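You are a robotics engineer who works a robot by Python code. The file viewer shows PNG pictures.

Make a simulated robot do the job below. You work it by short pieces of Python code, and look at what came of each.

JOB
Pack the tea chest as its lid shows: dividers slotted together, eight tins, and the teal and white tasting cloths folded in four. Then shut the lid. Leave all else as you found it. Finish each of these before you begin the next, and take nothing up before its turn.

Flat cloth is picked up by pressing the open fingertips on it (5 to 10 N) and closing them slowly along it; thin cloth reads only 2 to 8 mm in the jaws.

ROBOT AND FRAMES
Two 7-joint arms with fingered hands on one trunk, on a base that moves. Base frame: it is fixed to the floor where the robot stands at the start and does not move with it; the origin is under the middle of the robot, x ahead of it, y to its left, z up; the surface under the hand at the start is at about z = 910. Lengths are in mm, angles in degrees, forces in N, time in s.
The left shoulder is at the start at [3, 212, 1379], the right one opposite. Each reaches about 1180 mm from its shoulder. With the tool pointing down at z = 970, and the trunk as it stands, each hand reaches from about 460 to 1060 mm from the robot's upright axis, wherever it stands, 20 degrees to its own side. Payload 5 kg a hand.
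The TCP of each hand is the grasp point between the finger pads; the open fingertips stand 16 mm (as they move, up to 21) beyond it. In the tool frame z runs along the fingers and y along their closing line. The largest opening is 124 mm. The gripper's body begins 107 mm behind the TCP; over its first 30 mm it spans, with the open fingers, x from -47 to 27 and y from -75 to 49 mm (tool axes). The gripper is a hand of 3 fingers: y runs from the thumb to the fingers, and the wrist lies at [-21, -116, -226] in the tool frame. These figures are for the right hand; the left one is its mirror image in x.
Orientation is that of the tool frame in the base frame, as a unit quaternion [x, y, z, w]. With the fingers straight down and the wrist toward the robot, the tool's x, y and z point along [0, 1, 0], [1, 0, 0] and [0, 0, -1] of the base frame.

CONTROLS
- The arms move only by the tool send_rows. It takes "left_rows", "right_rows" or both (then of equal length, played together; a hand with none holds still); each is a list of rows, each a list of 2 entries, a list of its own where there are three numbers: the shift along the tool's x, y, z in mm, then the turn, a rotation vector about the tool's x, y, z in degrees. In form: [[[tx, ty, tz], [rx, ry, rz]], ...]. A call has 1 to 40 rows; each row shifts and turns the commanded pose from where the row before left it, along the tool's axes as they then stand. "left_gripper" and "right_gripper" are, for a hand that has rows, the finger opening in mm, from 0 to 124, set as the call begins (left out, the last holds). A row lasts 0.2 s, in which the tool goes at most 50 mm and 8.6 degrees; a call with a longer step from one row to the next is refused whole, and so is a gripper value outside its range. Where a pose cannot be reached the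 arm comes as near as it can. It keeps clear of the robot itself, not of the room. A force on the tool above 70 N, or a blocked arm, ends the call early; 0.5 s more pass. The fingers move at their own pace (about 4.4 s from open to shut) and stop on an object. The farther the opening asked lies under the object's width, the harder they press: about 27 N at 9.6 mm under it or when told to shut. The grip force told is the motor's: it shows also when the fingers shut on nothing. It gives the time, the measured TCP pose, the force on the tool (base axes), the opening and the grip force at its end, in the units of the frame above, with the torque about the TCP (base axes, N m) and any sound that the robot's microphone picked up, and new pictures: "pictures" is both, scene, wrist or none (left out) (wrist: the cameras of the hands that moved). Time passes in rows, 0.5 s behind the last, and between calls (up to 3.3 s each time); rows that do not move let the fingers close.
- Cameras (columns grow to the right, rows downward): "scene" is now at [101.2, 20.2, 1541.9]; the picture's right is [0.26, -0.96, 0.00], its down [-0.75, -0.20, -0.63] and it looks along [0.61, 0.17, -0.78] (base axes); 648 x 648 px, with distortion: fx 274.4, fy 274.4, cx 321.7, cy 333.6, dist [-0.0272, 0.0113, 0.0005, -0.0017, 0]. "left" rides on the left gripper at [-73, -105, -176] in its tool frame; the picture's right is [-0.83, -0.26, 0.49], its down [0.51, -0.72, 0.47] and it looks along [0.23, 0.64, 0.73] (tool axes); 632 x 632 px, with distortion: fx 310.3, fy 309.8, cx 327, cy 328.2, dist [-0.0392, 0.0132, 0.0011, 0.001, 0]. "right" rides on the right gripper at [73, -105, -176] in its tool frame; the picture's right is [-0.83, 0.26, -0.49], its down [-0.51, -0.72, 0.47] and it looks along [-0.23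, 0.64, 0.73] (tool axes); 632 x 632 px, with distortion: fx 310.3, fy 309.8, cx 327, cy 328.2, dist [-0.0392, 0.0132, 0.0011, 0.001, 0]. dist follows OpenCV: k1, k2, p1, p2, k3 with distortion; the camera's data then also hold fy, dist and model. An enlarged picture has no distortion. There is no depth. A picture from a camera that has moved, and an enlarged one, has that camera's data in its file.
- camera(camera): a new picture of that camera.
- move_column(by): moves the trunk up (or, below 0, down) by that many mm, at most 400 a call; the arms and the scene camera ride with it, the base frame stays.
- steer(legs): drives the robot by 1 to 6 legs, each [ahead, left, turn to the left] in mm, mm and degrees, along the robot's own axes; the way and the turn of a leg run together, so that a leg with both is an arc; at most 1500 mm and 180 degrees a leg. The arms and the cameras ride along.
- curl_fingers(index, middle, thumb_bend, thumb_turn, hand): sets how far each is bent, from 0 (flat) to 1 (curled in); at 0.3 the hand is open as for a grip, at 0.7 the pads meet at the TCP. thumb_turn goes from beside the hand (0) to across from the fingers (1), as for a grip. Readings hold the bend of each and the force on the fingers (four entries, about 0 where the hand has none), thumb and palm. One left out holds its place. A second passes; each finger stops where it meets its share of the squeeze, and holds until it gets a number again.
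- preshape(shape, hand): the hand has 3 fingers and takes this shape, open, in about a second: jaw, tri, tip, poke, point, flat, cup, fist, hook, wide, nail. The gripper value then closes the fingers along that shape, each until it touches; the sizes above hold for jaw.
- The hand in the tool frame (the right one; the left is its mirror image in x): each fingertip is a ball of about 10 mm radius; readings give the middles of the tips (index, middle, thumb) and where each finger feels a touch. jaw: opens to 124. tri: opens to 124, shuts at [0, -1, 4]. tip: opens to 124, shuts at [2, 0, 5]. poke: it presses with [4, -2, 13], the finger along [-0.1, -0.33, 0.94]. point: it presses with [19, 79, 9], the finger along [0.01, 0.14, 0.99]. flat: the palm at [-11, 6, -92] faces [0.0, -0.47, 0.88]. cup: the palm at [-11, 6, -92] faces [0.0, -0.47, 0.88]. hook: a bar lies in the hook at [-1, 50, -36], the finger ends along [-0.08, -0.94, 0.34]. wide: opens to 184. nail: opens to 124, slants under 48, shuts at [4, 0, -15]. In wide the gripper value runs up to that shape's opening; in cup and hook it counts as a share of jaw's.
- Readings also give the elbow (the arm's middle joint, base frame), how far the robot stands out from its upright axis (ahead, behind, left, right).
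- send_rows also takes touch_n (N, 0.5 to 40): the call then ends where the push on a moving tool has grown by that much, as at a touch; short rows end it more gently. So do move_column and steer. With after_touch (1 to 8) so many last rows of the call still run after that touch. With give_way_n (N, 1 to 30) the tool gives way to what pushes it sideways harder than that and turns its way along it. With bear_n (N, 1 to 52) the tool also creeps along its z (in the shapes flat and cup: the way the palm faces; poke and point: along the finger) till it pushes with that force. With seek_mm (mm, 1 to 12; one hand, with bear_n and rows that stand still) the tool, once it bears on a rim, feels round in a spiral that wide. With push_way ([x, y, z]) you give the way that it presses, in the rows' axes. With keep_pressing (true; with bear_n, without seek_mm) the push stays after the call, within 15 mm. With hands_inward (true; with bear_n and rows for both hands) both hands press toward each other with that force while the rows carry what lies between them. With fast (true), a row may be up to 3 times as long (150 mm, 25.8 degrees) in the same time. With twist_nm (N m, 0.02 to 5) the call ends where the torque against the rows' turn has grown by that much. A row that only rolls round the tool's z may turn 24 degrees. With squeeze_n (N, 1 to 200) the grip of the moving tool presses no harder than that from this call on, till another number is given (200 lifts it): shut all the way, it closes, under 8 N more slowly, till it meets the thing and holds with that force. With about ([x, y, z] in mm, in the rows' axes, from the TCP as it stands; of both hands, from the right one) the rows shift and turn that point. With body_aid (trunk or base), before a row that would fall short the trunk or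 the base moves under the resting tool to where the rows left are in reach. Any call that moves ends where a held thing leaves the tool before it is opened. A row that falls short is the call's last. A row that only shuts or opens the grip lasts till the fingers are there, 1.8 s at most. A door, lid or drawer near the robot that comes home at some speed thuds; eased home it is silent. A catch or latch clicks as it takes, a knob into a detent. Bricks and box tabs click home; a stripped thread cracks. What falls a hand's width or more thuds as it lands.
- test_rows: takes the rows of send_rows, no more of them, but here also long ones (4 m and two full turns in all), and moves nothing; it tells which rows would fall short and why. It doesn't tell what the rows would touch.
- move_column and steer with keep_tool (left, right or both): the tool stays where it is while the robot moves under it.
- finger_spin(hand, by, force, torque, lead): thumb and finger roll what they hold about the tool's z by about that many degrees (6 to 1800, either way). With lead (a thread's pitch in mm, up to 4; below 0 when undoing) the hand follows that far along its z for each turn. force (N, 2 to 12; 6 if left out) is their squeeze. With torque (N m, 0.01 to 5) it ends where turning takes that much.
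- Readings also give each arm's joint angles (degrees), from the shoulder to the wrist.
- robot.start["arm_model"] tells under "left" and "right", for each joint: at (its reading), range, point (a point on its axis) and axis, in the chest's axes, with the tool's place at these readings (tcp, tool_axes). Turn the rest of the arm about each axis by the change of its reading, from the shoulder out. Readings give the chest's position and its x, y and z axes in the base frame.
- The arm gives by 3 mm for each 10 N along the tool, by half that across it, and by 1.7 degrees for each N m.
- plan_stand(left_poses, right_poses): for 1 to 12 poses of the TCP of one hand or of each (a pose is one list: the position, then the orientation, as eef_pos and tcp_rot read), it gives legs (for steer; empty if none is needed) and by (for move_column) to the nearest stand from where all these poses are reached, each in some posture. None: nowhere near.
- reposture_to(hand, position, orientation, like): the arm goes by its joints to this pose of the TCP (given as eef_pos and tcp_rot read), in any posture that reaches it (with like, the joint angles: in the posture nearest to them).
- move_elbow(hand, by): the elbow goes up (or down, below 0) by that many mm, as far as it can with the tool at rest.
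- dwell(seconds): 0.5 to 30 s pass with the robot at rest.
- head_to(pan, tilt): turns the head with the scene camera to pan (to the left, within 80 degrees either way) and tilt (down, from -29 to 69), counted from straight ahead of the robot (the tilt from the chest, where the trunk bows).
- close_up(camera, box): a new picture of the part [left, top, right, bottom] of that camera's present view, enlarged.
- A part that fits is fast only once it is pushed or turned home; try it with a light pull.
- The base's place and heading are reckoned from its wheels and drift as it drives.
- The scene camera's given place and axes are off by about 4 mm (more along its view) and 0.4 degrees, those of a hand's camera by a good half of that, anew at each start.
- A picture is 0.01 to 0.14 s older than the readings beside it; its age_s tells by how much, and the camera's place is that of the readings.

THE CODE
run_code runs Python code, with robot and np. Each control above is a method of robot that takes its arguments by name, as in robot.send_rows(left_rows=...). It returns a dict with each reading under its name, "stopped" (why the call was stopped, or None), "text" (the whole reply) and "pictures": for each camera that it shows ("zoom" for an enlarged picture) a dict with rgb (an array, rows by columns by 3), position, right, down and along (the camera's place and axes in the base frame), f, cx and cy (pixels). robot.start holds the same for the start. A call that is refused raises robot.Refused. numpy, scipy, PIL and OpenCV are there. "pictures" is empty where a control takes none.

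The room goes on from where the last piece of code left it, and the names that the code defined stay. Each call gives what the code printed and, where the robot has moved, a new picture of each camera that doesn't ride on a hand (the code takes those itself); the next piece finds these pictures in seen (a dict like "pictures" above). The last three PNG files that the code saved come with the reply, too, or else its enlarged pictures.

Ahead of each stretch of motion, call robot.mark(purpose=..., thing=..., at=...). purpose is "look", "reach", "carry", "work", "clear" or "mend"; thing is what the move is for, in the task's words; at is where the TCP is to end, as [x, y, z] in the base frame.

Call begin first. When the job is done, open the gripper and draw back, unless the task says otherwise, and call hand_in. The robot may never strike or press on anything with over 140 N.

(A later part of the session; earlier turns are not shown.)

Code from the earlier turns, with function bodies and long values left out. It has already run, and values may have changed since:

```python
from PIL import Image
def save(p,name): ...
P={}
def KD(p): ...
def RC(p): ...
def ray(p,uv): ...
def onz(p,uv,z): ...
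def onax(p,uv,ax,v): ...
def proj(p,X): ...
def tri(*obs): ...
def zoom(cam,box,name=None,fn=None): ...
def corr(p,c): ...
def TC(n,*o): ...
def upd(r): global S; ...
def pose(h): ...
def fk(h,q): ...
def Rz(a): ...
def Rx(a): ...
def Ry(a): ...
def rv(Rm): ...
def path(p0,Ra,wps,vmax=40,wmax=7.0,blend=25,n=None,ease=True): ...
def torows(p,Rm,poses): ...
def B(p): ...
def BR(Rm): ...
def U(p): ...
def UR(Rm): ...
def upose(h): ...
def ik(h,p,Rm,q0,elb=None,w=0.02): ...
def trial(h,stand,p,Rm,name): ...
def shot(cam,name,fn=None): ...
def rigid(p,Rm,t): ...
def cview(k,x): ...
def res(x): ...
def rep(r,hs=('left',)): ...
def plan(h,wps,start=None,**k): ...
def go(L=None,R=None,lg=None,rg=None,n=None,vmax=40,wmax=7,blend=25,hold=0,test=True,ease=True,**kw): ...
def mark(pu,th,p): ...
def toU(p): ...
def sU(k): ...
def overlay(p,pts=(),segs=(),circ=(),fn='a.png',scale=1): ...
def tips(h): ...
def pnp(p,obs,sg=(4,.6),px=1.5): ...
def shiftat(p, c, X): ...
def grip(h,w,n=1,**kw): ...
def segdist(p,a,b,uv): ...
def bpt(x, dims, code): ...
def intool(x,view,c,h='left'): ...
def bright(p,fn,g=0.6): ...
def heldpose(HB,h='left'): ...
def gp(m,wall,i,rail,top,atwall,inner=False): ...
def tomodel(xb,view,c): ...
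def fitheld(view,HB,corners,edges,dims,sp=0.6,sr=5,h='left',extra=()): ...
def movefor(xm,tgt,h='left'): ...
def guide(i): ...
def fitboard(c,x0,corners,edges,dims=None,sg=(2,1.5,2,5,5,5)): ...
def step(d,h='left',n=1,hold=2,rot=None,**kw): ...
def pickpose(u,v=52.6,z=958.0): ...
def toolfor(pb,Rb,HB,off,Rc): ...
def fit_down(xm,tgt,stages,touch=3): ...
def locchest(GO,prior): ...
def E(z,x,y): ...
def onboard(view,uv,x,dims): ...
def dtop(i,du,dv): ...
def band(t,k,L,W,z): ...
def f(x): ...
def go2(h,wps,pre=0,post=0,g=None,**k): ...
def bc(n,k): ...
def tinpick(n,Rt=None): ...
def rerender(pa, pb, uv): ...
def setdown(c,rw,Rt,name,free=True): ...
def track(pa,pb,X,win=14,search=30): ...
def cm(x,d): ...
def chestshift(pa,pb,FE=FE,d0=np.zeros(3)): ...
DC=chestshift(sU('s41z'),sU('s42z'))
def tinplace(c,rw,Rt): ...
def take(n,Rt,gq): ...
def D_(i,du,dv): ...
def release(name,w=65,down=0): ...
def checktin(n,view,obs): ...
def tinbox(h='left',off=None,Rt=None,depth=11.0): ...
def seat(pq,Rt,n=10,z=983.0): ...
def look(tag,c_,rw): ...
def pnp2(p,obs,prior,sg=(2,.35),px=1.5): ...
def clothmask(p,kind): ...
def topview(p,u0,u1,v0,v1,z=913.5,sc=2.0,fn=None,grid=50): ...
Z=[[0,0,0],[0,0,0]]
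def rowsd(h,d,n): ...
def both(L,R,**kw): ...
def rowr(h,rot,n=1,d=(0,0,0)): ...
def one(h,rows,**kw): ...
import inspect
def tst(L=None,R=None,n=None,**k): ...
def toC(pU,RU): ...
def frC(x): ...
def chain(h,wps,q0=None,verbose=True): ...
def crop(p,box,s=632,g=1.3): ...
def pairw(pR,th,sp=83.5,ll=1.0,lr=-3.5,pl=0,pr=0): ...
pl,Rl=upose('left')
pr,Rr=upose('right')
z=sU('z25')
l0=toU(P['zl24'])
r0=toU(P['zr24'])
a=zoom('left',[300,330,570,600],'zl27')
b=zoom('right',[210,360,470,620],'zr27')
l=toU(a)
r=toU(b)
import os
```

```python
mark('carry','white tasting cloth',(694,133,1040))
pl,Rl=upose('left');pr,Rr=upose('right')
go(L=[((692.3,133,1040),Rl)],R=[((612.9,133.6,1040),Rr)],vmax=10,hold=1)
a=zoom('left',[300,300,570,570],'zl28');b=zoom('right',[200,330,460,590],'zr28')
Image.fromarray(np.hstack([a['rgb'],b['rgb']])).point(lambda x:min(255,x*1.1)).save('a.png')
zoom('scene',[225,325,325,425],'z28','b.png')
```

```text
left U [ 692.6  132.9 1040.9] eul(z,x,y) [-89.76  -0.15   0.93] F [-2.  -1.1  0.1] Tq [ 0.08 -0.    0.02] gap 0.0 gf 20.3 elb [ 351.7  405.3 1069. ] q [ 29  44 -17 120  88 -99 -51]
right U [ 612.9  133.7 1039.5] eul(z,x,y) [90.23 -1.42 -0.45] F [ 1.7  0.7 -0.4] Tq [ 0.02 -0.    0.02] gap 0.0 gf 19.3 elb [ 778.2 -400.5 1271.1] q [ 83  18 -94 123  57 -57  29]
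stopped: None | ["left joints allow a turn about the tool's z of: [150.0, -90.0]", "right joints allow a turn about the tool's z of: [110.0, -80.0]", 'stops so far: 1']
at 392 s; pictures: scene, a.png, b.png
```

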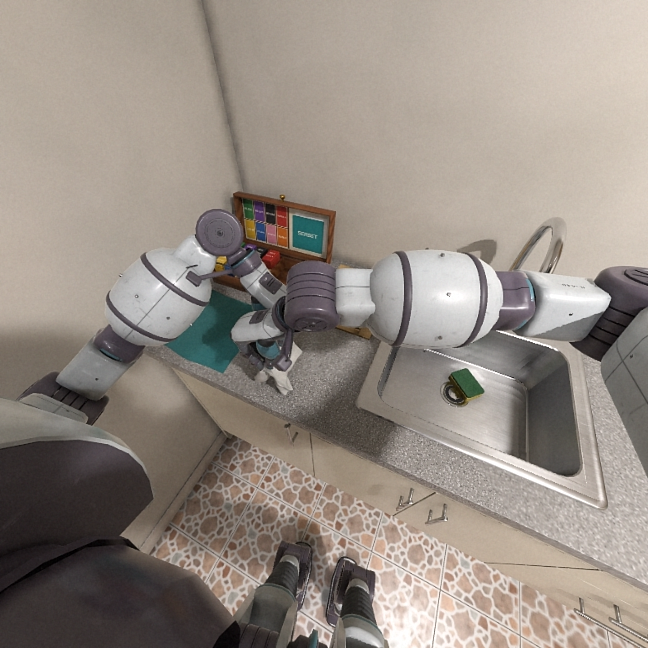

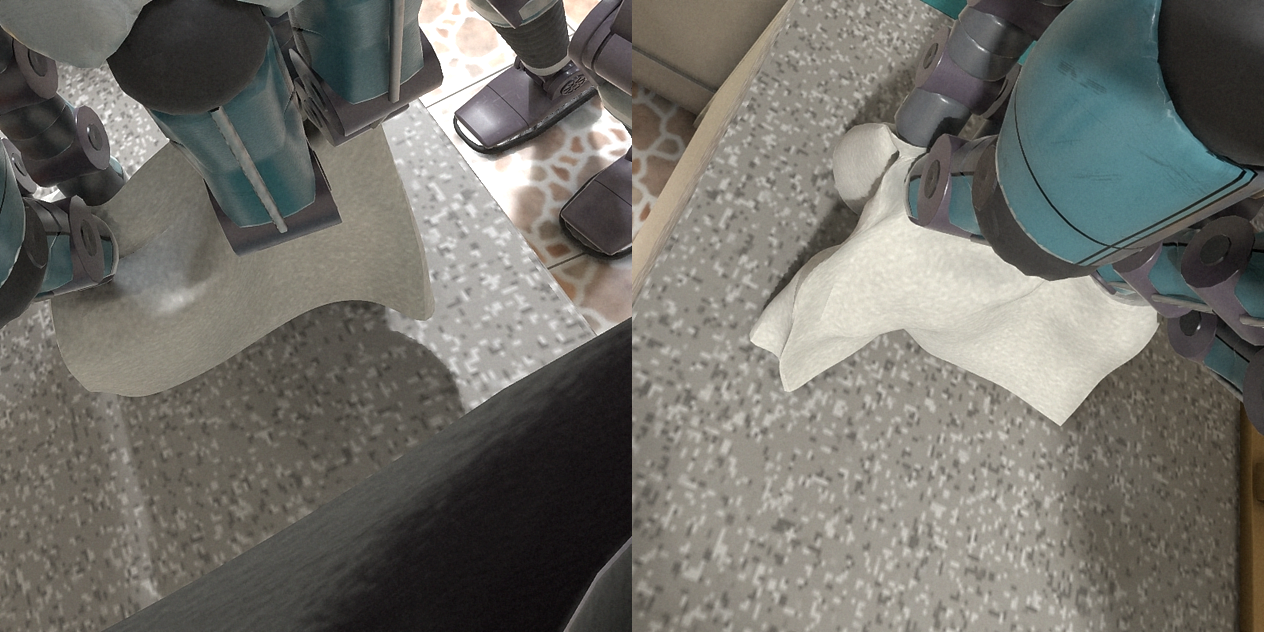

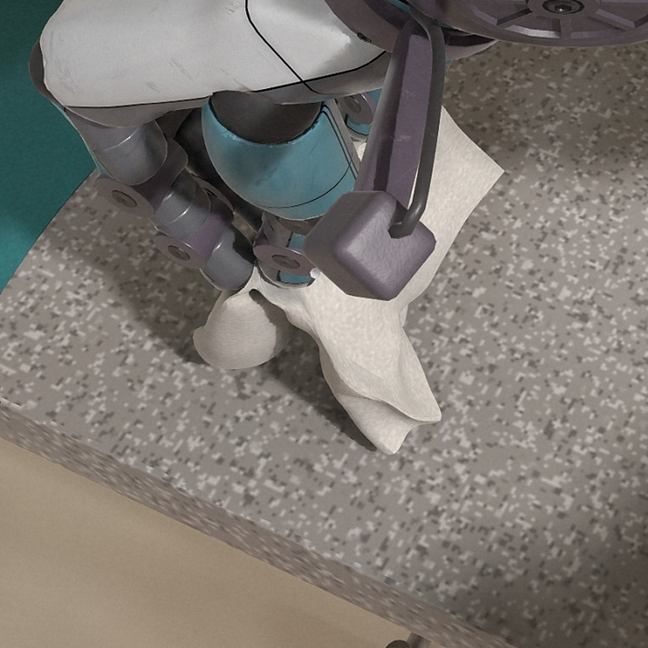

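```python
l=toU(P['zl28']);r=toU(P['zr28']);z=sU('z28')
for nm,a,b in[('Rtop',(1060-632,425),(503,172)),('Rfold1',(752-632,335),(392,454)),('Rfold2',(788-632,391),(440,420)),('Rmid',(905-632,330),(405,320))]:print(nm,tri((r,a),(z,b)))
print('Lfold',tri((l,(432,316)),(z,(196,335))))
print([onz(l,(115,395),zz) for zz in(960,945,930)])
a=zoom('scene',[250,360,300,410],'z29');bright(a,'b.png',1.6)
a=zoom('right',[230,370,330,470],'zr29');bright(a,'a.png',1.3)
```

```text
Rtop (array([722.9, 101.1, 964.1]), array([0.7, 0.7]))
Rfold1 (array([612.1,  94.8, 922.9]), array([0.9, 0.9]))
Rfold2 (array([630.4,  82.4, 928.9]), array([0., 0.]))
Rmid (array([694.3, 139.3, 867.7]), array([1.8, 1.8]))
Lfold (array([615.7, 180.5, 944.8]), array([0.7, 0.7]))
[array([726.3, 165.3, 960. ]), array([732.4, 161.2, 945. ]), array([738.5, 157.1, 930. ])]
at 392 s; pictures: b.png, a.png
```

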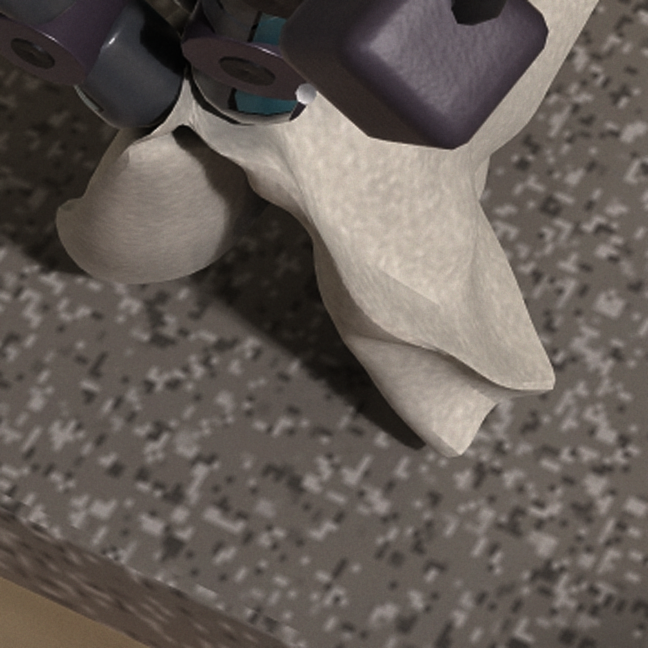

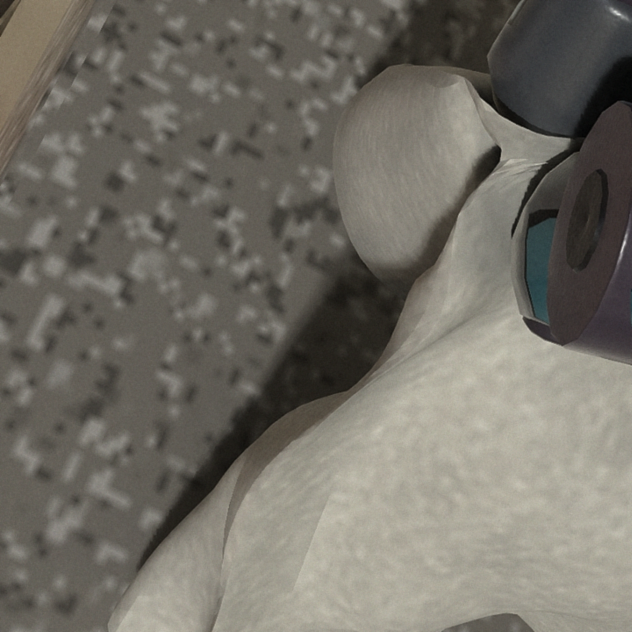

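```python
both(rowsd('left',(0,0,20),3)+[Z],rowsd('right',(0,0,20),3)+[Z])
a=zoom('left',[300,300,570,570],'zl30');b=zoom('right',[200,330,460,590],'zr30')
Image.fromarray(np.hstack([a['rgb'],b['rgb']])).point(lambda x:min(255,x*1.1)).save('a.png')
a=zoom('scene',[245,345,305,405],'z30');bright(a,'b.png',1.4)
```

```text
left U [ 692.9  133.  1060.5] eul(z,x,y) [-89.76  -0.26   0.94] F [-2.1 -1.   0.1] Tq [0.05 0.   0.02] gap 0.0 gf 20.3 elb [ 358.9  422.3 1092.9] q [ 32  47 -20 121  91 -97 -49]
right U [ 613.3  133.4 1060. ] eul(z,x,y) [90.23 -1.42 -0.45] F [ 1.8  0.8 -0.2] Tq [ 0.01 -0.02  0.02] gap 0.0 gf 19.4 elb [ 781.5 -400.2 1284.2] q [ 85  18 -92 123  59 -58  29]
stopped: None | ["left joints allow a turn about the tool's z of: [150.0, -90.0]", "right joints allow a turn about the tool's z of: [110.0, -80.0]", 'stops so far: 1']
left [[-11.7, 3.8, 6.6], [15.2, 0.1, 4.2], [-0.9, -12.8, 4.0]] [0.0, 0.0, 0.0, 0.0, 0.0, 0.1]
right [[7.4, 6.3, 4.3], [-15.5, 4.1, 5.2], [-2.6, -10.5, 4.0]] [0.0, 0.0, 0.0, 0.1, 0.1, 0.1]
at 393 s; pictures: scene, a.png, b.png
```

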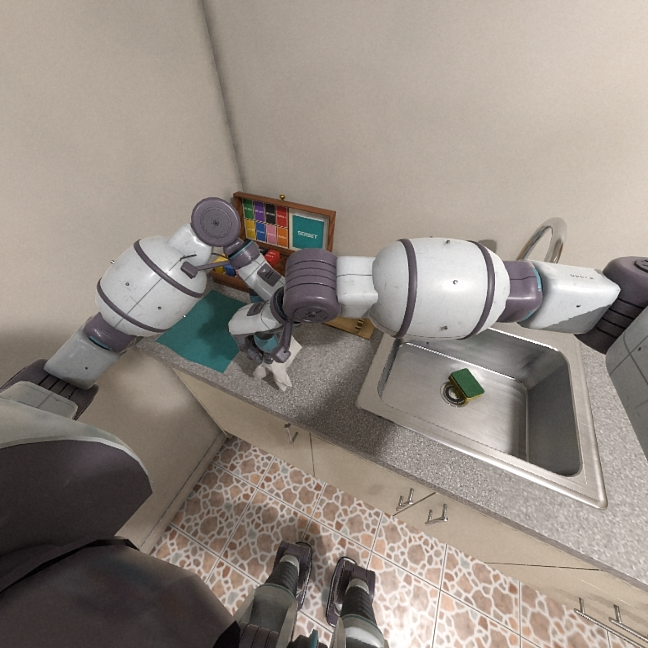

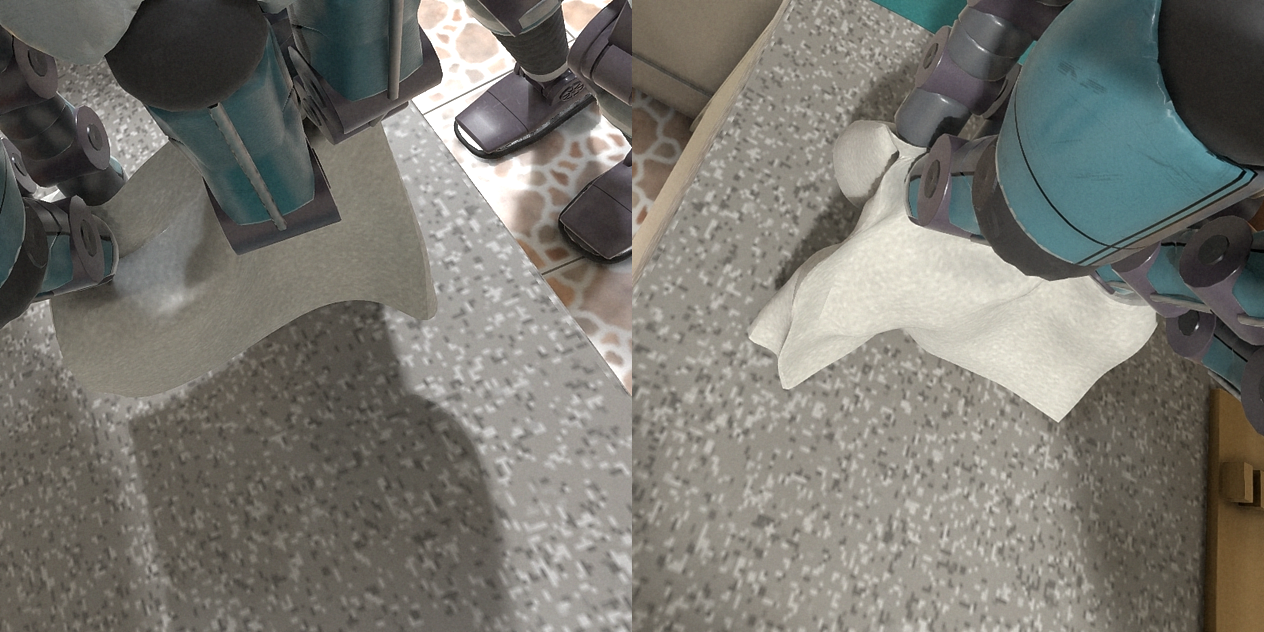

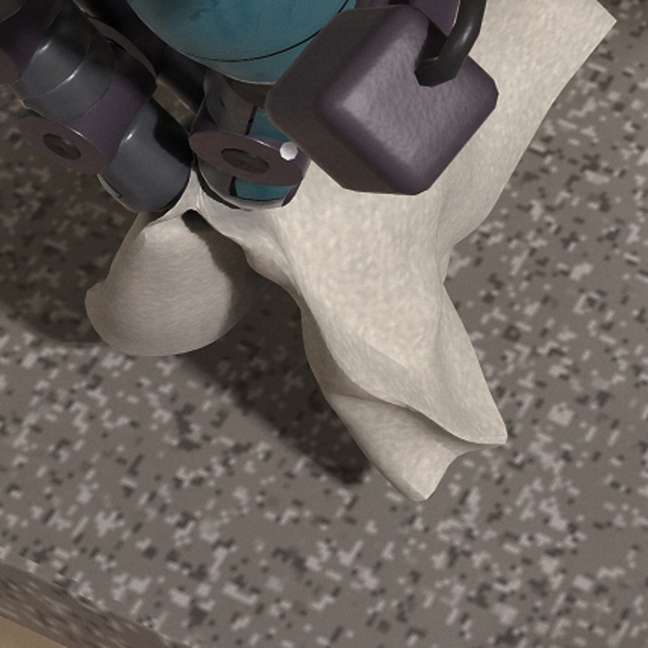

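```python
def pw(pR,pit=0,lean=0):
    pR=np.array(pR,float);return (pR+[79.4,-0.4,0.5],E(-89.8,-0.2+lean,0.9+pit)),(pR,E(90.2,-1.4-lean,-0.5-pit))
W=[pw((700,170,1104),6),pw((860,280,1108),22),pw((934,362,1106),30)]
W2=[pw((934,352,1038),30),pw((934,295,1005),30),pw((934,240,980),28)]
L=[w[0] for w in W+W2];R=[w[1] for w in W+W2]
print(tst(L=L,R=R,vmax=30))
chain('left',L);chain('right',R)
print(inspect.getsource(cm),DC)
```

```text
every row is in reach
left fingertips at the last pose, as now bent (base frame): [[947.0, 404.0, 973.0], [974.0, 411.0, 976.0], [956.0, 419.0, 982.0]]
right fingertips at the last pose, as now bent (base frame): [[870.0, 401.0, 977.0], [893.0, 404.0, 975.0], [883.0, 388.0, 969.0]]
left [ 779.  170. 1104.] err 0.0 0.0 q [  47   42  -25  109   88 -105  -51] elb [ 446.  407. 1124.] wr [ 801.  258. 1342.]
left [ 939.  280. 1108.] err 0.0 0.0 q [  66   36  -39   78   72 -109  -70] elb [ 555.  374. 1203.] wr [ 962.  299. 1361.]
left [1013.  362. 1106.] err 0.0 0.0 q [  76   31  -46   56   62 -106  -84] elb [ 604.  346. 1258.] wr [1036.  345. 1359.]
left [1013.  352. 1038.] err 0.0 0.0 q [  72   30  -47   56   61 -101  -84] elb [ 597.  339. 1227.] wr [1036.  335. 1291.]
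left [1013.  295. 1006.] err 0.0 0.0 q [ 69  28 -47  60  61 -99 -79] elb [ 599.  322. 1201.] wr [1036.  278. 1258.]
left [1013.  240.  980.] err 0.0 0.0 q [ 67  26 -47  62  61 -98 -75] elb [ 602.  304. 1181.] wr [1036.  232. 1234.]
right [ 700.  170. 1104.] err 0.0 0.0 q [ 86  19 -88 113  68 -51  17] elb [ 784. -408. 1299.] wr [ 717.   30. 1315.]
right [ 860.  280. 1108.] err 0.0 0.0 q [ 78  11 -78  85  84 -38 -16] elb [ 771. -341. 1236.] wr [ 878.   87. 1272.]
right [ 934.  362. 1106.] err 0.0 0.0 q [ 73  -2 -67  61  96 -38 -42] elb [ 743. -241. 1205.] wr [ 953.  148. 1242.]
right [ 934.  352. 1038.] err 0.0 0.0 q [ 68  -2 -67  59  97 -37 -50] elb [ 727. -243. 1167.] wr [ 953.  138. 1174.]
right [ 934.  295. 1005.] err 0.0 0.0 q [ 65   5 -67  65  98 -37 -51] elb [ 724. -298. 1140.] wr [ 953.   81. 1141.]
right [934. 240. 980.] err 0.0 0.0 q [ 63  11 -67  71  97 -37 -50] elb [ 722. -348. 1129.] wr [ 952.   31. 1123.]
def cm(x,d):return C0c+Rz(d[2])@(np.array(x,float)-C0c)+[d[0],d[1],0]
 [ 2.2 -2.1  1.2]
at 393 s; pictures: scene
```

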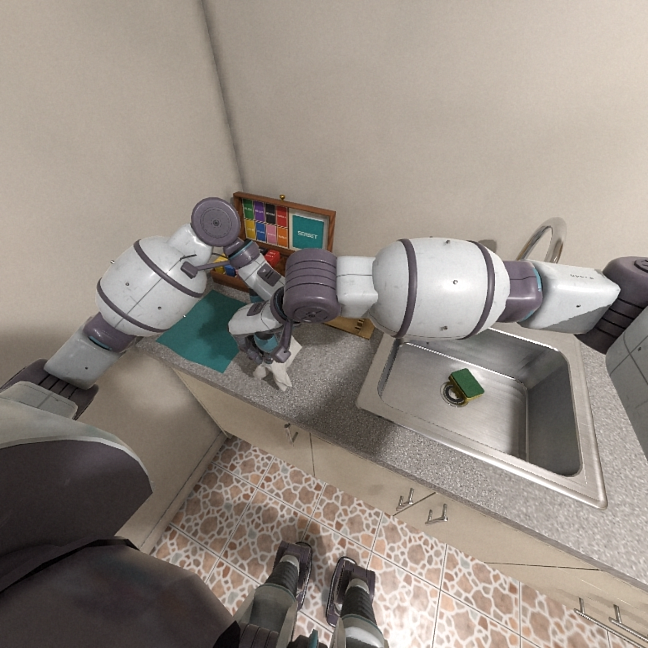

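```python
mark('carry','white tasting cloth',(934,362,1106))
go(L=[w[0] for w in W],R=[w[1] for w in W],vmax=26,blend=35,hold=2)
l=shot('left','l31');r=shot('right','r31')
Image.fromarray(np.hstack([l['rgb'],r['rgb']])).save('c.png')
zoom('scene',[210,190,340,320],'z31','b.png')
```

```text
left U [1015.1  360.2 1108.3] eul(z,x,y) [-90.08  -0.07  30.87] F [-3.3 -1.4 -0.2] Tq [ 0.11 -0.08  0.01] gap 0.0 gf 20.2 elb [ 601.3  358.3 1282. ] q [  80   33  -55   56   70 -102  -83]
right U [ 934.4  361.8 1106.6] eul(z,x,y) [ 90.1   -1.41 -30.85] F [2.5 1.3 0.3] Tq [-0.07 -0.07 -0.01] gap 0.0 gf 20.4 elb [ 750.2 -246.7 1220.1] q [ 75  -1 -72  61 101 -35 -43]
stopped: None | ["left joints allow a turn about the tool's z of: [80.0, -90.0]", "right joints allow a turn about the tool's z of: [10.0, -50.0]", 'stops so far: 1']
at 398 s; pictures: scene, c.png, b.png
```

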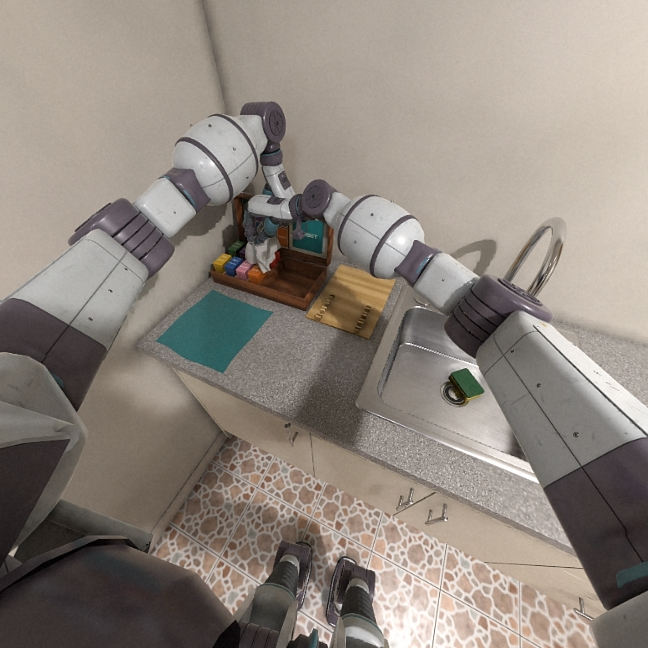

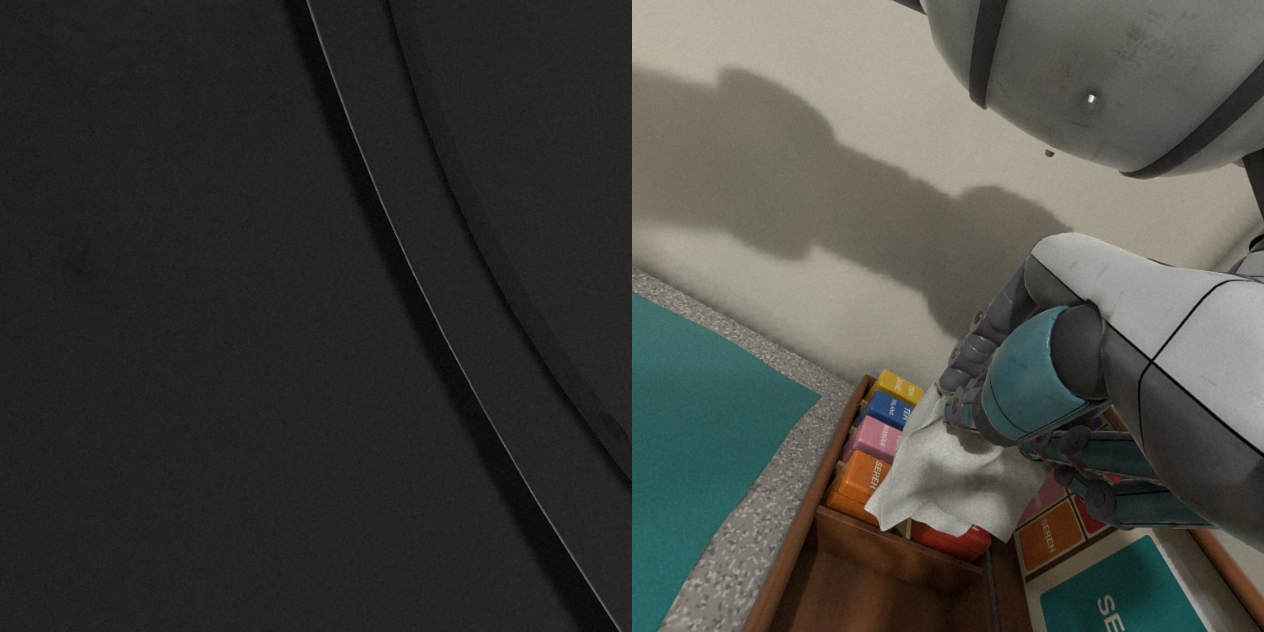

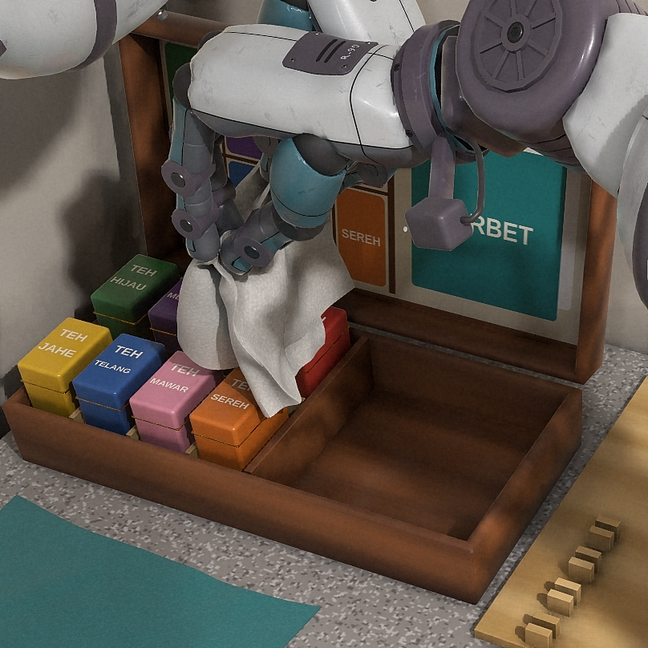

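```python
b=zoom('right',[160,380,412,632],'zr31','a.png');zoom('scene',[238,225,298,285],'z31b','b.png')
r=toU(P['r31']);z=sU('z31')
for nm,a,b in[('fold1',(867-632,510),(268,416)),('fold2',(882-632,531),(300,402)),('top far',(1005-632,542),(352,287))]:print(nm,tri((r,a),(z,b)))
for nm,uv in[('part near',(252,472)),('part far',(368,337)),('right near in',(469,545)),('right far in',(574,390))]:print(nm,onz(z,uv,961))
print(onz(r,(820-632,507),961),onz(r,(985-632,570),961))
```

```text
fold1 (array([932.3, 349.5, 984. ]), array([0.5, 0.5]))
fold2 (array([944.4, 331.7, 992.8]), array([1., 1.]))
top far (array([1049. ,  351.3, 1010. ]), array([1., 1.]))
part near [902.1 346.7 961. ]
part far [1061.  351.  961.]
right near in [900.  187.2 961. ]
right far in [1066.7  191.3  961. ]
[901.8 354.2 961. ] [1066.3  358.8  961. ]
at 398 s; pictures: a.png, b.png
```

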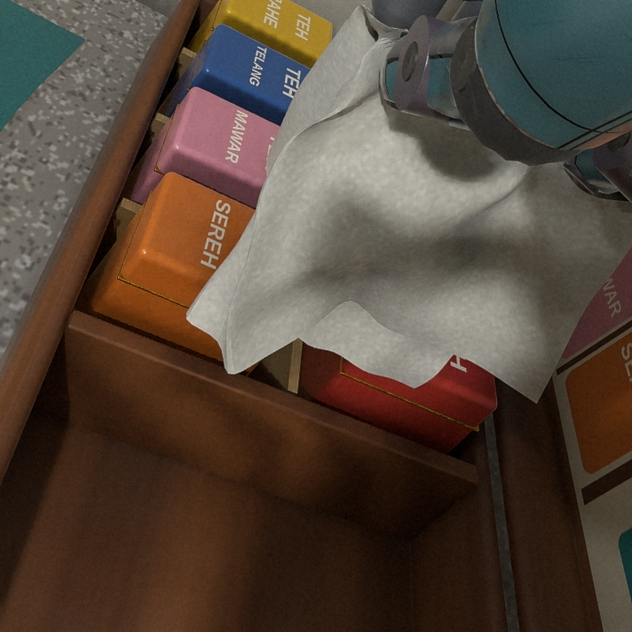

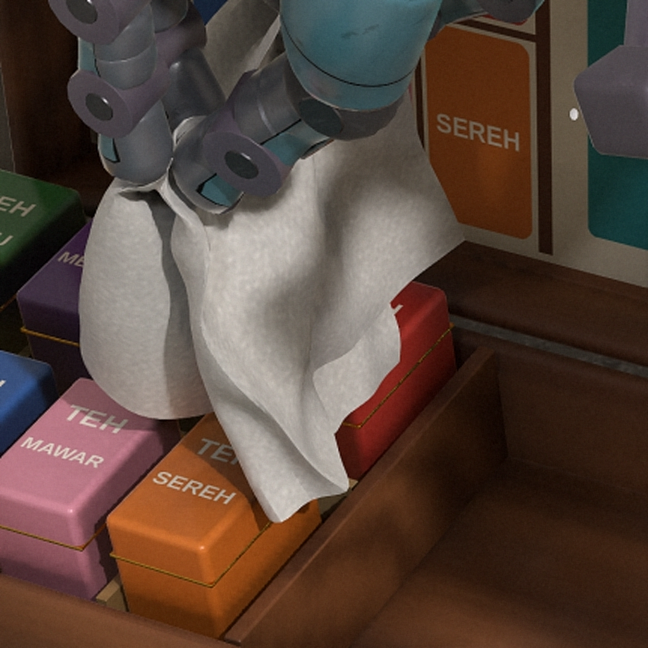

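```python
print(tri((toU(P['zr31']),(418,387)),(sU('z31b'),(400,365))))
def pw(pR,pit=0,lean=0,sp=80.0):
    pR=np.array(pR,float);return (pR+[sp,-1.2,1.2],E(-90,-0.1+lean,0.9+pit)),(pR,E(90.1,-1.4-lean,-0.8-pit))
mark('carry','white tasting cloth',(932,240,985))
W2=[pw((932,345,1098),31),pw((932,343,1046),32),pw((932,300,1014),31),pw((932,245,988),29)]
go(L=[w[0] for w in W2],R=[w[1] for w in W2],vmax=14,blend=10,hold=1)
r=shot('right','r32');l=shot('left','l32')
Image.fromarray(np.hstack([l['rgb'],r['rgb']])).save('c.png')
zoom('scene',[245,225,345,325],'z32','b.png')
```

```text
(array([1025.5,  365.5,  975. ]), array([2.2, 2.2]))
left U [1011.5  243.6  988.3] eul(z,x,y) [-90.04   0.1   29.88] F [-1.8 -0.6 -0.2] Tq [ 0.02 -0.03  0.02] gap 0.0 gf 19.8 elb [ 601.   325.8 1211.1] q [ 71  29 -57  63  68 -94 -73]
right U [931.5 244.8 988.2] eul(z,x,y) [ 90.34  -1.38 -29.79] F [1.6 0.8 0. ] Tq [-0.02 -0.01  0.02] gap 0.0 gf 19.9 elb [ 730.9 -351.9 1144.9] q [ 65  11 -71  71 102 -34 -52]
stopped: None | ["left joints allow a turn about the tool's z of: [100.0, -90.0]", "right joints allow a turn about the tool's z of: [10.0, -80.0]", 'stops so far: 1']
at 401 s; pictures: scene, c.png, b.png
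```

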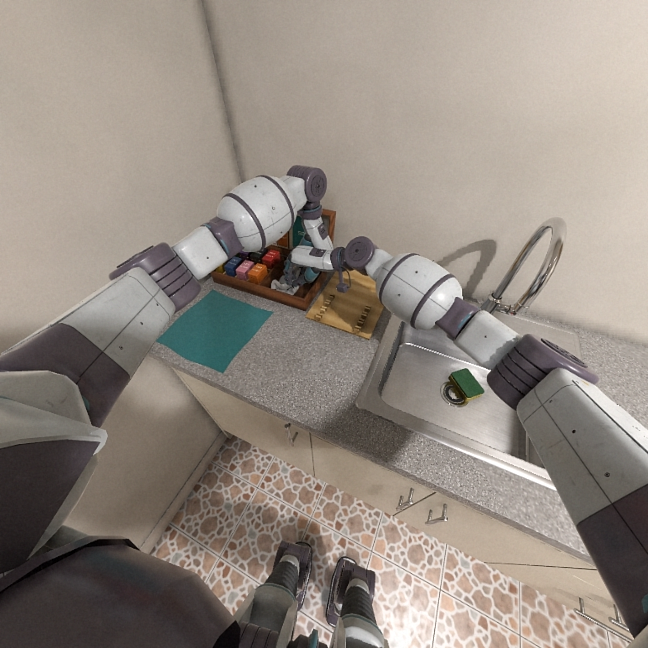

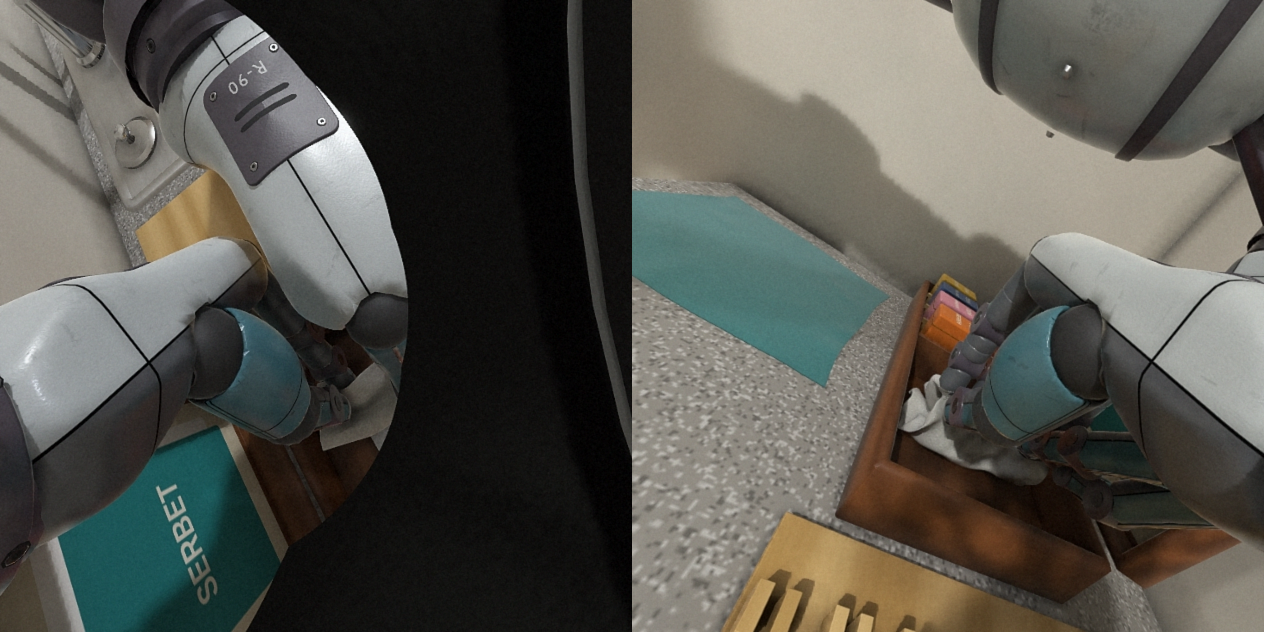

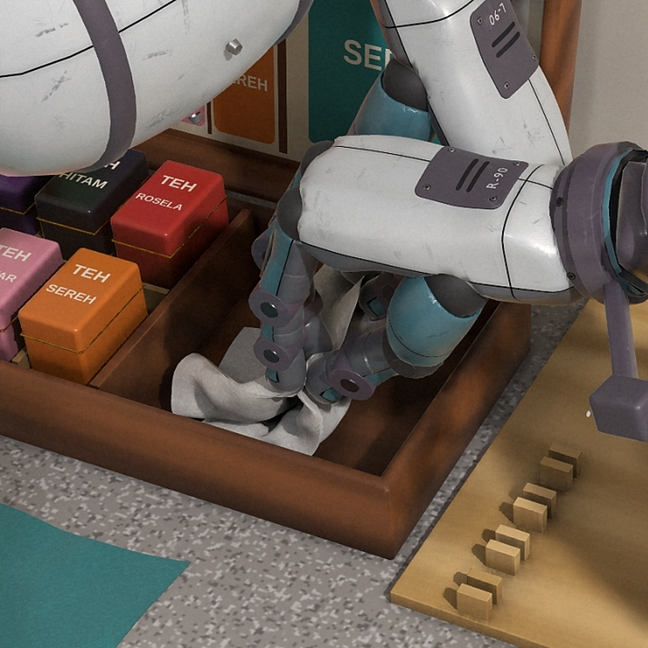

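```python
b=zoom('right',[245,340,435,530],'zr32');bright(b,'a.png',1.7)
a=zoom('scene',[265,262,310,307],'z32b');bright(a,'b.png',1.5)
a=zoom('left',[290,340,420,470],'zl32');bright(a,'c.png',2)
```

```text
at 401 s; pictures: a.png, b.png, c.png
```

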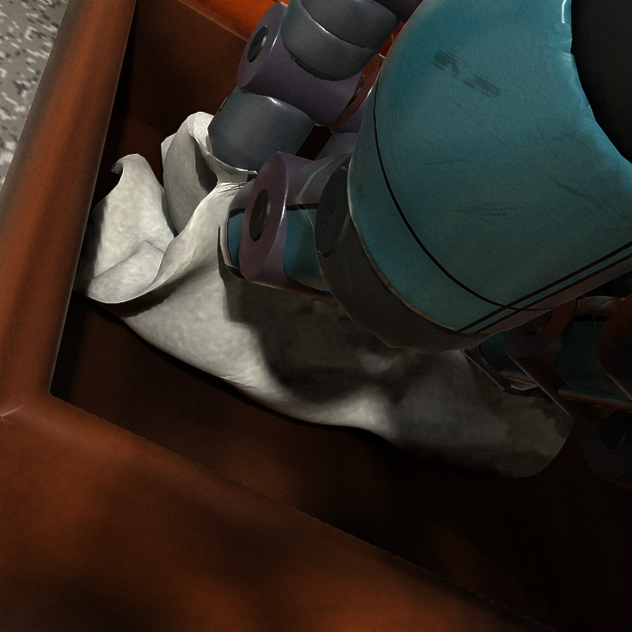

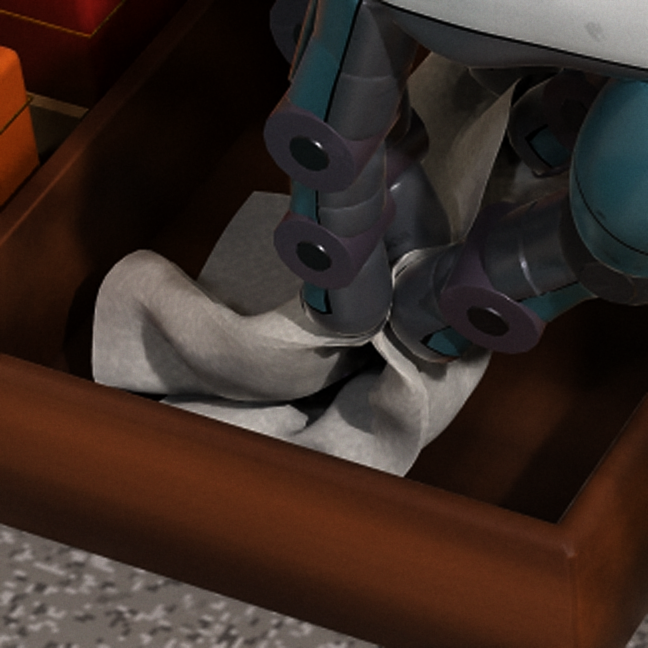

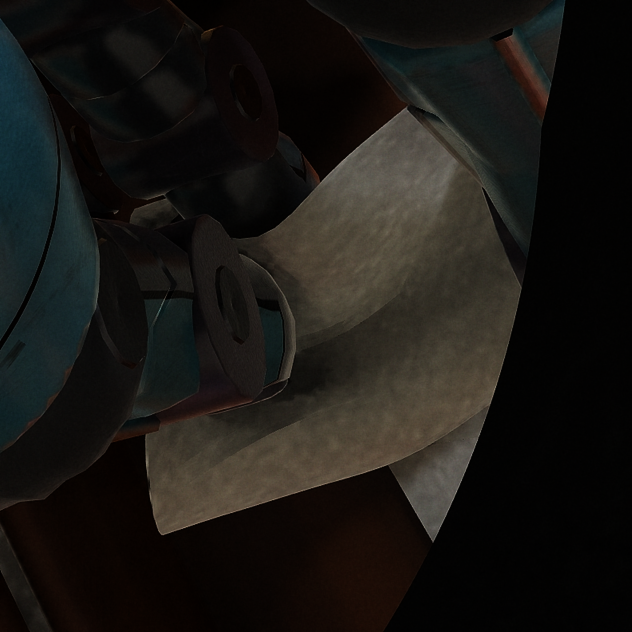

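```python
l=toU(P['zl32']);r=toU(P['zr32']);z=sU('z32b')
for nm,uv in[('corner',(160,533)),('edge',(390,465)),('edge2',(485,410)),('flat',(433,542))]:print(nm,[onz(l,uv,zz) for zz in(960,945,930,921)])
for nm,uv in[('flat corner',(255,192)),('flat2',(200,278)),('tube top',(140,252)),('tube low',(95,382)),('low',(160,400)),('bulge',(405,473))]:print(nm,[onz(z,uv,zz) for zz in(960,945,930,918)])
for nm,uv in[('tip',(120,162)),('near bulge',(85,295)),('mid',(300,418)),('far',(535,475)),('tube',(200,115))]:print(nm,[onz(r,uv,zz) for zz in(960,945,930,921)])
```

```text
corner [array([1046.2,  282.2,  960. ]), array([1053.1,  284.4,  945. ]), array([1060. ,  286.6,  930. ]), array([1064.1,  287.9,  921. ])]
edge [array([1006.9,  288.5,  960. ]), array([1011.2,  291.1,  945. ]), array([1015.6,  293.7,  930. ]), array([1018.2,  295.3,  921. ])]
edge2 [array([989.5, 287.4, 960. ]), array([992.8, 290. , 945. ]), array([996. , 292.5, 930. ]), array([998. , 294.1, 921. ])]
flat [array([1006.7,  301.2,  960. ]), array([1011. ,  304.7,  945. ]), array([1015.3,  308.1,  930. ]), array([1017.9,  310.2,  921. ])]
flat corner [array([973. , 304.8, 960. ]), array([988.5, 315.7, 945. ]), array([1004. ,  326.6,  930. ]), array([1016.4,  335.3,  918. ])]
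flat2 [array([941.4, 300.9, 960. ]), array([956.1, 311.7, 945. ]), array([970.8, 322.5, 930. ]), array([982.5, 331.1, 918. ])]
tube top [array([943.6, 318. , 960. ]), array([958.3, 329.2, 945. ]), array([973.1, 340.4, 930. ]), array([984.9, 349.4, 918. ])]
tube low [array([901.4, 304.2, 960. ]), array([915. , 315.1, 945. ]), array([928.7, 325.9, 930. ]), array([939.6, 334.7, 918. ])]
low [array([902.2, 288.1, 960. ]), array([915.9, 298.5, 945. ]), array([929.6, 309. , 930. ]), array([940.5, 317.4, 918. ])]
bulge [array([904. , 227.8, 960. ]), array([917.7, 236.7, 945. ]), array([931.5, 245.6, 930. ]), array([942.5, 252.8, 918. ])]
tip [array([907.4, 262.8, 960. ]), array([913.3, 285.9, 945. ]), array([919.2, 309. , 930. ]), array([922.8, 322.9, 921. ])]
near bulge [array([906.3, 218.2, 960. ]), array([912.1, 236. , 945. ]), array([917.9, 253.8, 930. ]), array([921.3, 264.6, 921. ])]
mid [array([956.2, 215.5, 960. ]), array([967.8, 233. , 945. ]), array([979.4, 250.5, 930. ]), array([986.4, 261. , 921. ])]
far [array([1023.8,  234.5,  960. ]), array([1043.4,  254.3,  945. ]), array([1062.9,  274.1,  930. ]), array([1074.7,  285.9,  921. ])]
tube [array([926.9, 301.2, 960. ]), array([935.1, 328.8, 945. ]), array([943.3, 356.4, 930. ]), array([948.2, 373. , 921. ])]
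at 401 s; pictures: none, as the robot has not moved
```

```python
Wa=[pw((932,275,1050),30),pw((932,335,1115),31),pw((932,450,1120),32)]
Wb=[pw((932,425,1098),32),pw((932,370,1052),32),pw((932,325,1018),32),pw((932,280,997),31),pw((932,225,982),29)]
L=[w[0] for w in Wa+Wb];R=[w[1] for w in Wa+Wb]
print(tst(L=L,R=R,vmax=30))
chain('left',L);chain('right',R)
```

```text
every row is in reach
left fingertips at the last pose, as now bent (base frame): [[948.0, 389.0, 974.0], [974.0, 397.0, 978.0], [957.0, 403.0, 983.0]]
right fingertips at the last pose, as now bent (base frame): [[871.0, 386.0, 979.0], [895.0, 388.0, 977.0], [884.0, 373.0, 971.0]]
left [1012.  274. 1051.] err 0.0 0.0 q [ 75  31 -57  63  69 -99 -74] elb [ 603.  340. 1242.] wr [1034.  257. 1304.]
left [1012.  334. 1116.] err 0.0 0.0 q [  80   33  -56   60   70 -103  -79] elb [ 602.  357. 1280.] wr [1034.  313. 1369.]
left [1012.  449. 1121.] err 0.0 0.0 q [  83   35  -57   47   69 -101  -92] elb [ 599.  368. 1307.] wr [1034.  424. 1373.]
left [1012.  424. 1099.] err 0.0 0.0 q [  81   35  -57   50   69 -100  -89] elb [ 596.  367. 1291.] wr [1034.  399. 1351.]
left [1012.  369. 1053.] err 0.0 0.0 q [ 77  34 -57  56  68 -98 -83] elb [ 593.  359. 1259.] wr [1034.  344. 1305.]
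left [1012.  324. 1019.] err 0.0 0.0 q [ 74  32 -58  59  68 -96 -79] elb [ 595.  348. 1237.] wr [1034.  299. 1271.]
left [1012.  279.  998.] err 0.0 0.0 q [ 72  30 -58  62  68 -95 -75] elb [ 598.  335. 1222.] wr [1034.  258. 1251.]
left [1012.  224.  983.] err 0.0 0.0 q [ 71  28 -58  64  68 -94 -71] elb [ 605.  318. 1207.] wr [1034.  212. 1236.]
right [ 932.  275. 1050.] err 0.0 0.0 q [ 70  10 -72  72 101 -34 -45] elb [ 747. -333. 1176.] wr [ 950.   60. 1185.]
right [ 932.  335. 1115.] err 0.0 0.0 q [ 75   3 -72  67 101 -34 -41] elb [ 757. -279. 1215.] wr [ 950.  118. 1246.]
right [ 932.  450. 1120.] err 0.0 0.0 q [ 77 -13 -68  44 104 -36 -53] elb [ 718. -146. 1238.] wr [ 951.  231. 1247.]
right [ 932.  425. 1098.] err 0.0 0.0 q [ 74 -10 -68  49 104 -35 -52] elb [ 725. -176. 1218.] wr [ 951.  206. 1225.]
right [ 932.  370. 1052.] err 0.0 0.0 q [ 70  -3 -69  57 103 -34 -52] elb [ 731. -234. 1180.] wr [ 951.  151. 1179.]
right [ 932.  325. 1018.] err 0.0 0.0 q [ 67   2 -69  62 103 -33 -54] elb [ 728. -277. 1154.] wr [ 951.  106. 1145.]
right [932. 280. 997.] err 0.0 0.0 q [ 65   7 -70  67 103 -34 -54] elb [ 728. -320. 1141.] wr [ 950.   63. 1128.]
right [932. 225. 982.] err 0.0 0.0 q [ 64  13 -71  73 102 -34 -52] elb [ 728. -370. 1138.] wr [ 950.   13. 1121.]
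at 401 s; pictures: scene
```

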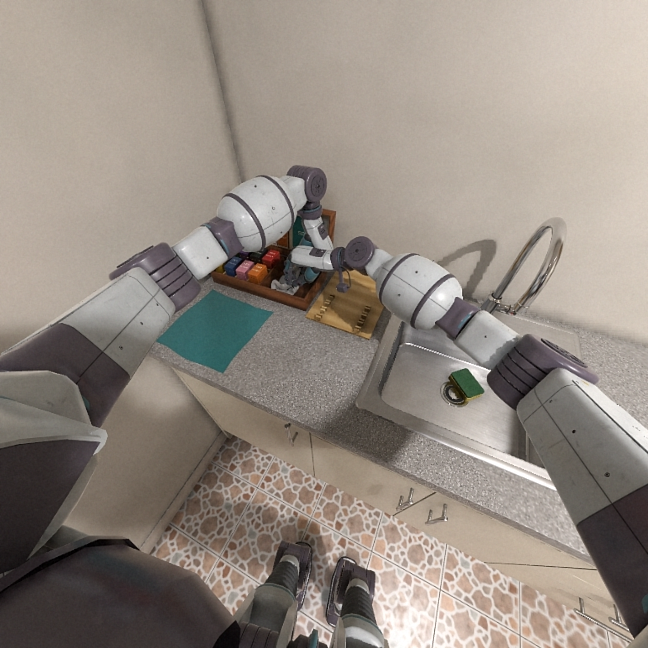

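```python
mark('mend','white tasting cloth',(932,450,1128))
Wa=[pw((932,270,1055),30),pw((932,320,1128),31),pw((932,450,1130),32)]
go(L=[w[0] for w in Wa],R=[w[1] for w in Wa],vmax=20,blend=25,hold=2)
r=shot('right','r33');b=zoom('right',[190,350,450,610],'zr33');bright(b,'a.png',1.3)
a=zoom('scene',[215,205,295,285],'z33');bright(a,'b.png',1.3)
```

```text
left U [1012.4  448.3 1131.6] eul(z,x,y) [-89.74  -0.29  32.68] F [-3.2 -1.  -0.5] Tq [ 0.09 -0.16 -0.02] gap 0.0 gf 20.4 elb [ 602.7  365.2 1311. ] q [  84   34  -56   46   68 -102  -92]
right U [ 932.1  451.  1129.1] eul(z,x,y) [ 89.89  -1.35 -32.17] F [2.1 1.2 0.3] Tq [-0.05 -0.03  0.  ] gap 0.0 gf 20.3 elb [ 733.5 -153.5 1280.2] q [ 83 -12 -81  44 122 -30 -55]
stopped: None | ["left joints allow a turn about the tool's z of: [30.0, -90.0]", "right joints allow a turn about the tool's z of: [10.0, -20.0]", 'stops so far: 1']
at 406 s; pictures: scene, a.png, b.png
```

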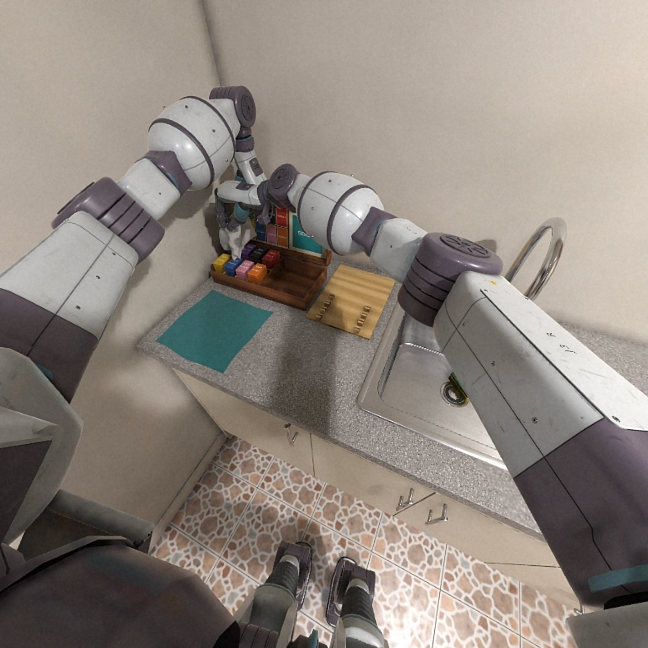

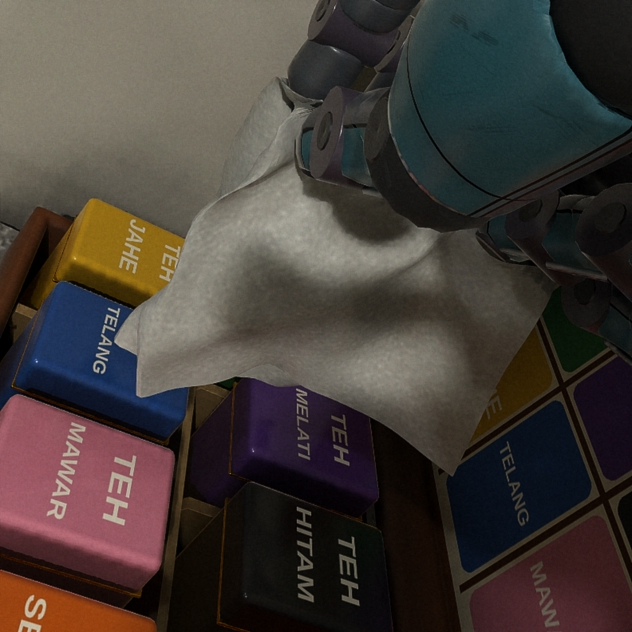

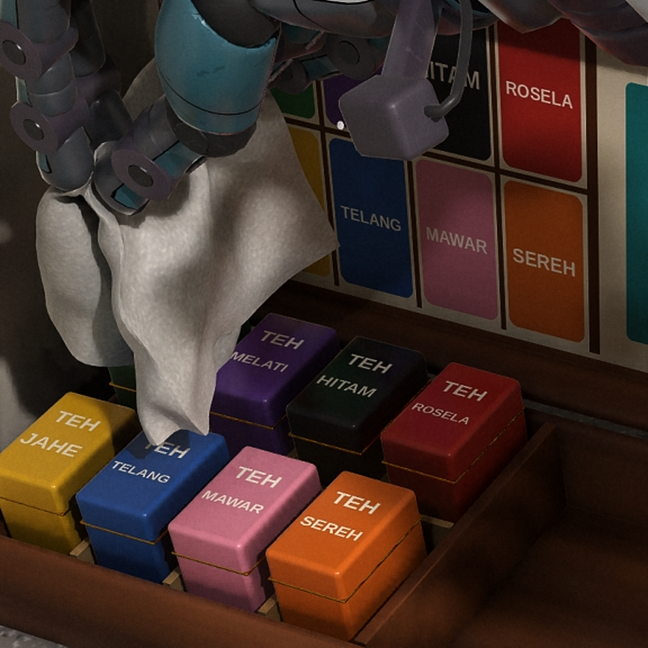

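```python
mark('carry','white tasting cloth',(932,228,982))
Wb=[pw((932,436,1103),33),pw((932,388,1066),33),pw((932,338,1023),33),pw((932,288,998),32),pw((932,236,983),30)]
go(L=[w[0] for w in Wb],R=[w[1] for w in Wb],vmax=14,blend=14,hold=1)
b=zoom('right',[235,320,445,530],'zr34');bright(b,'a.png',1.7)
a=zoom('scene',[258,255,318,315],'z34');bright(a,'b.png',1.5)
a=zoom('left',[270,340,430,500],'zl34');bright(a,'c.png',2)
```

```text
left U [1010.8  236.5  979.8] eul(z,x,y) [-90.12   0.07  31.19] F [-1.5 -0.7 -0.1] Tq [ 0.1  -0.12 -0.02] gap 0.0 gf 19.9 elb [ 601.2  321.7 1205.9] q [ 70  28 -58  64  67 -94 -72]
right U [932.  237.6 978.3] eul(z,x,y) [ 90.06  -1.54 -31.06] F [ 0.4  0.8 -0.1] Tq [-0.06 -0.04 -0.02] gap 0.0 gf 20.0 elb [ 749.7 -367.3 1181.2] q [ 71  14 -83  71 119 -26 -60]
stopped: None | ["left joints allow a turn about the tool's z of: [100.0, -90.0]", "right joints allow a turn about the tool's z of: [50.0, -80.0]", 'stops so far: 1']
at 412 s; pictures: scene, a.png, b.png, c.png
```

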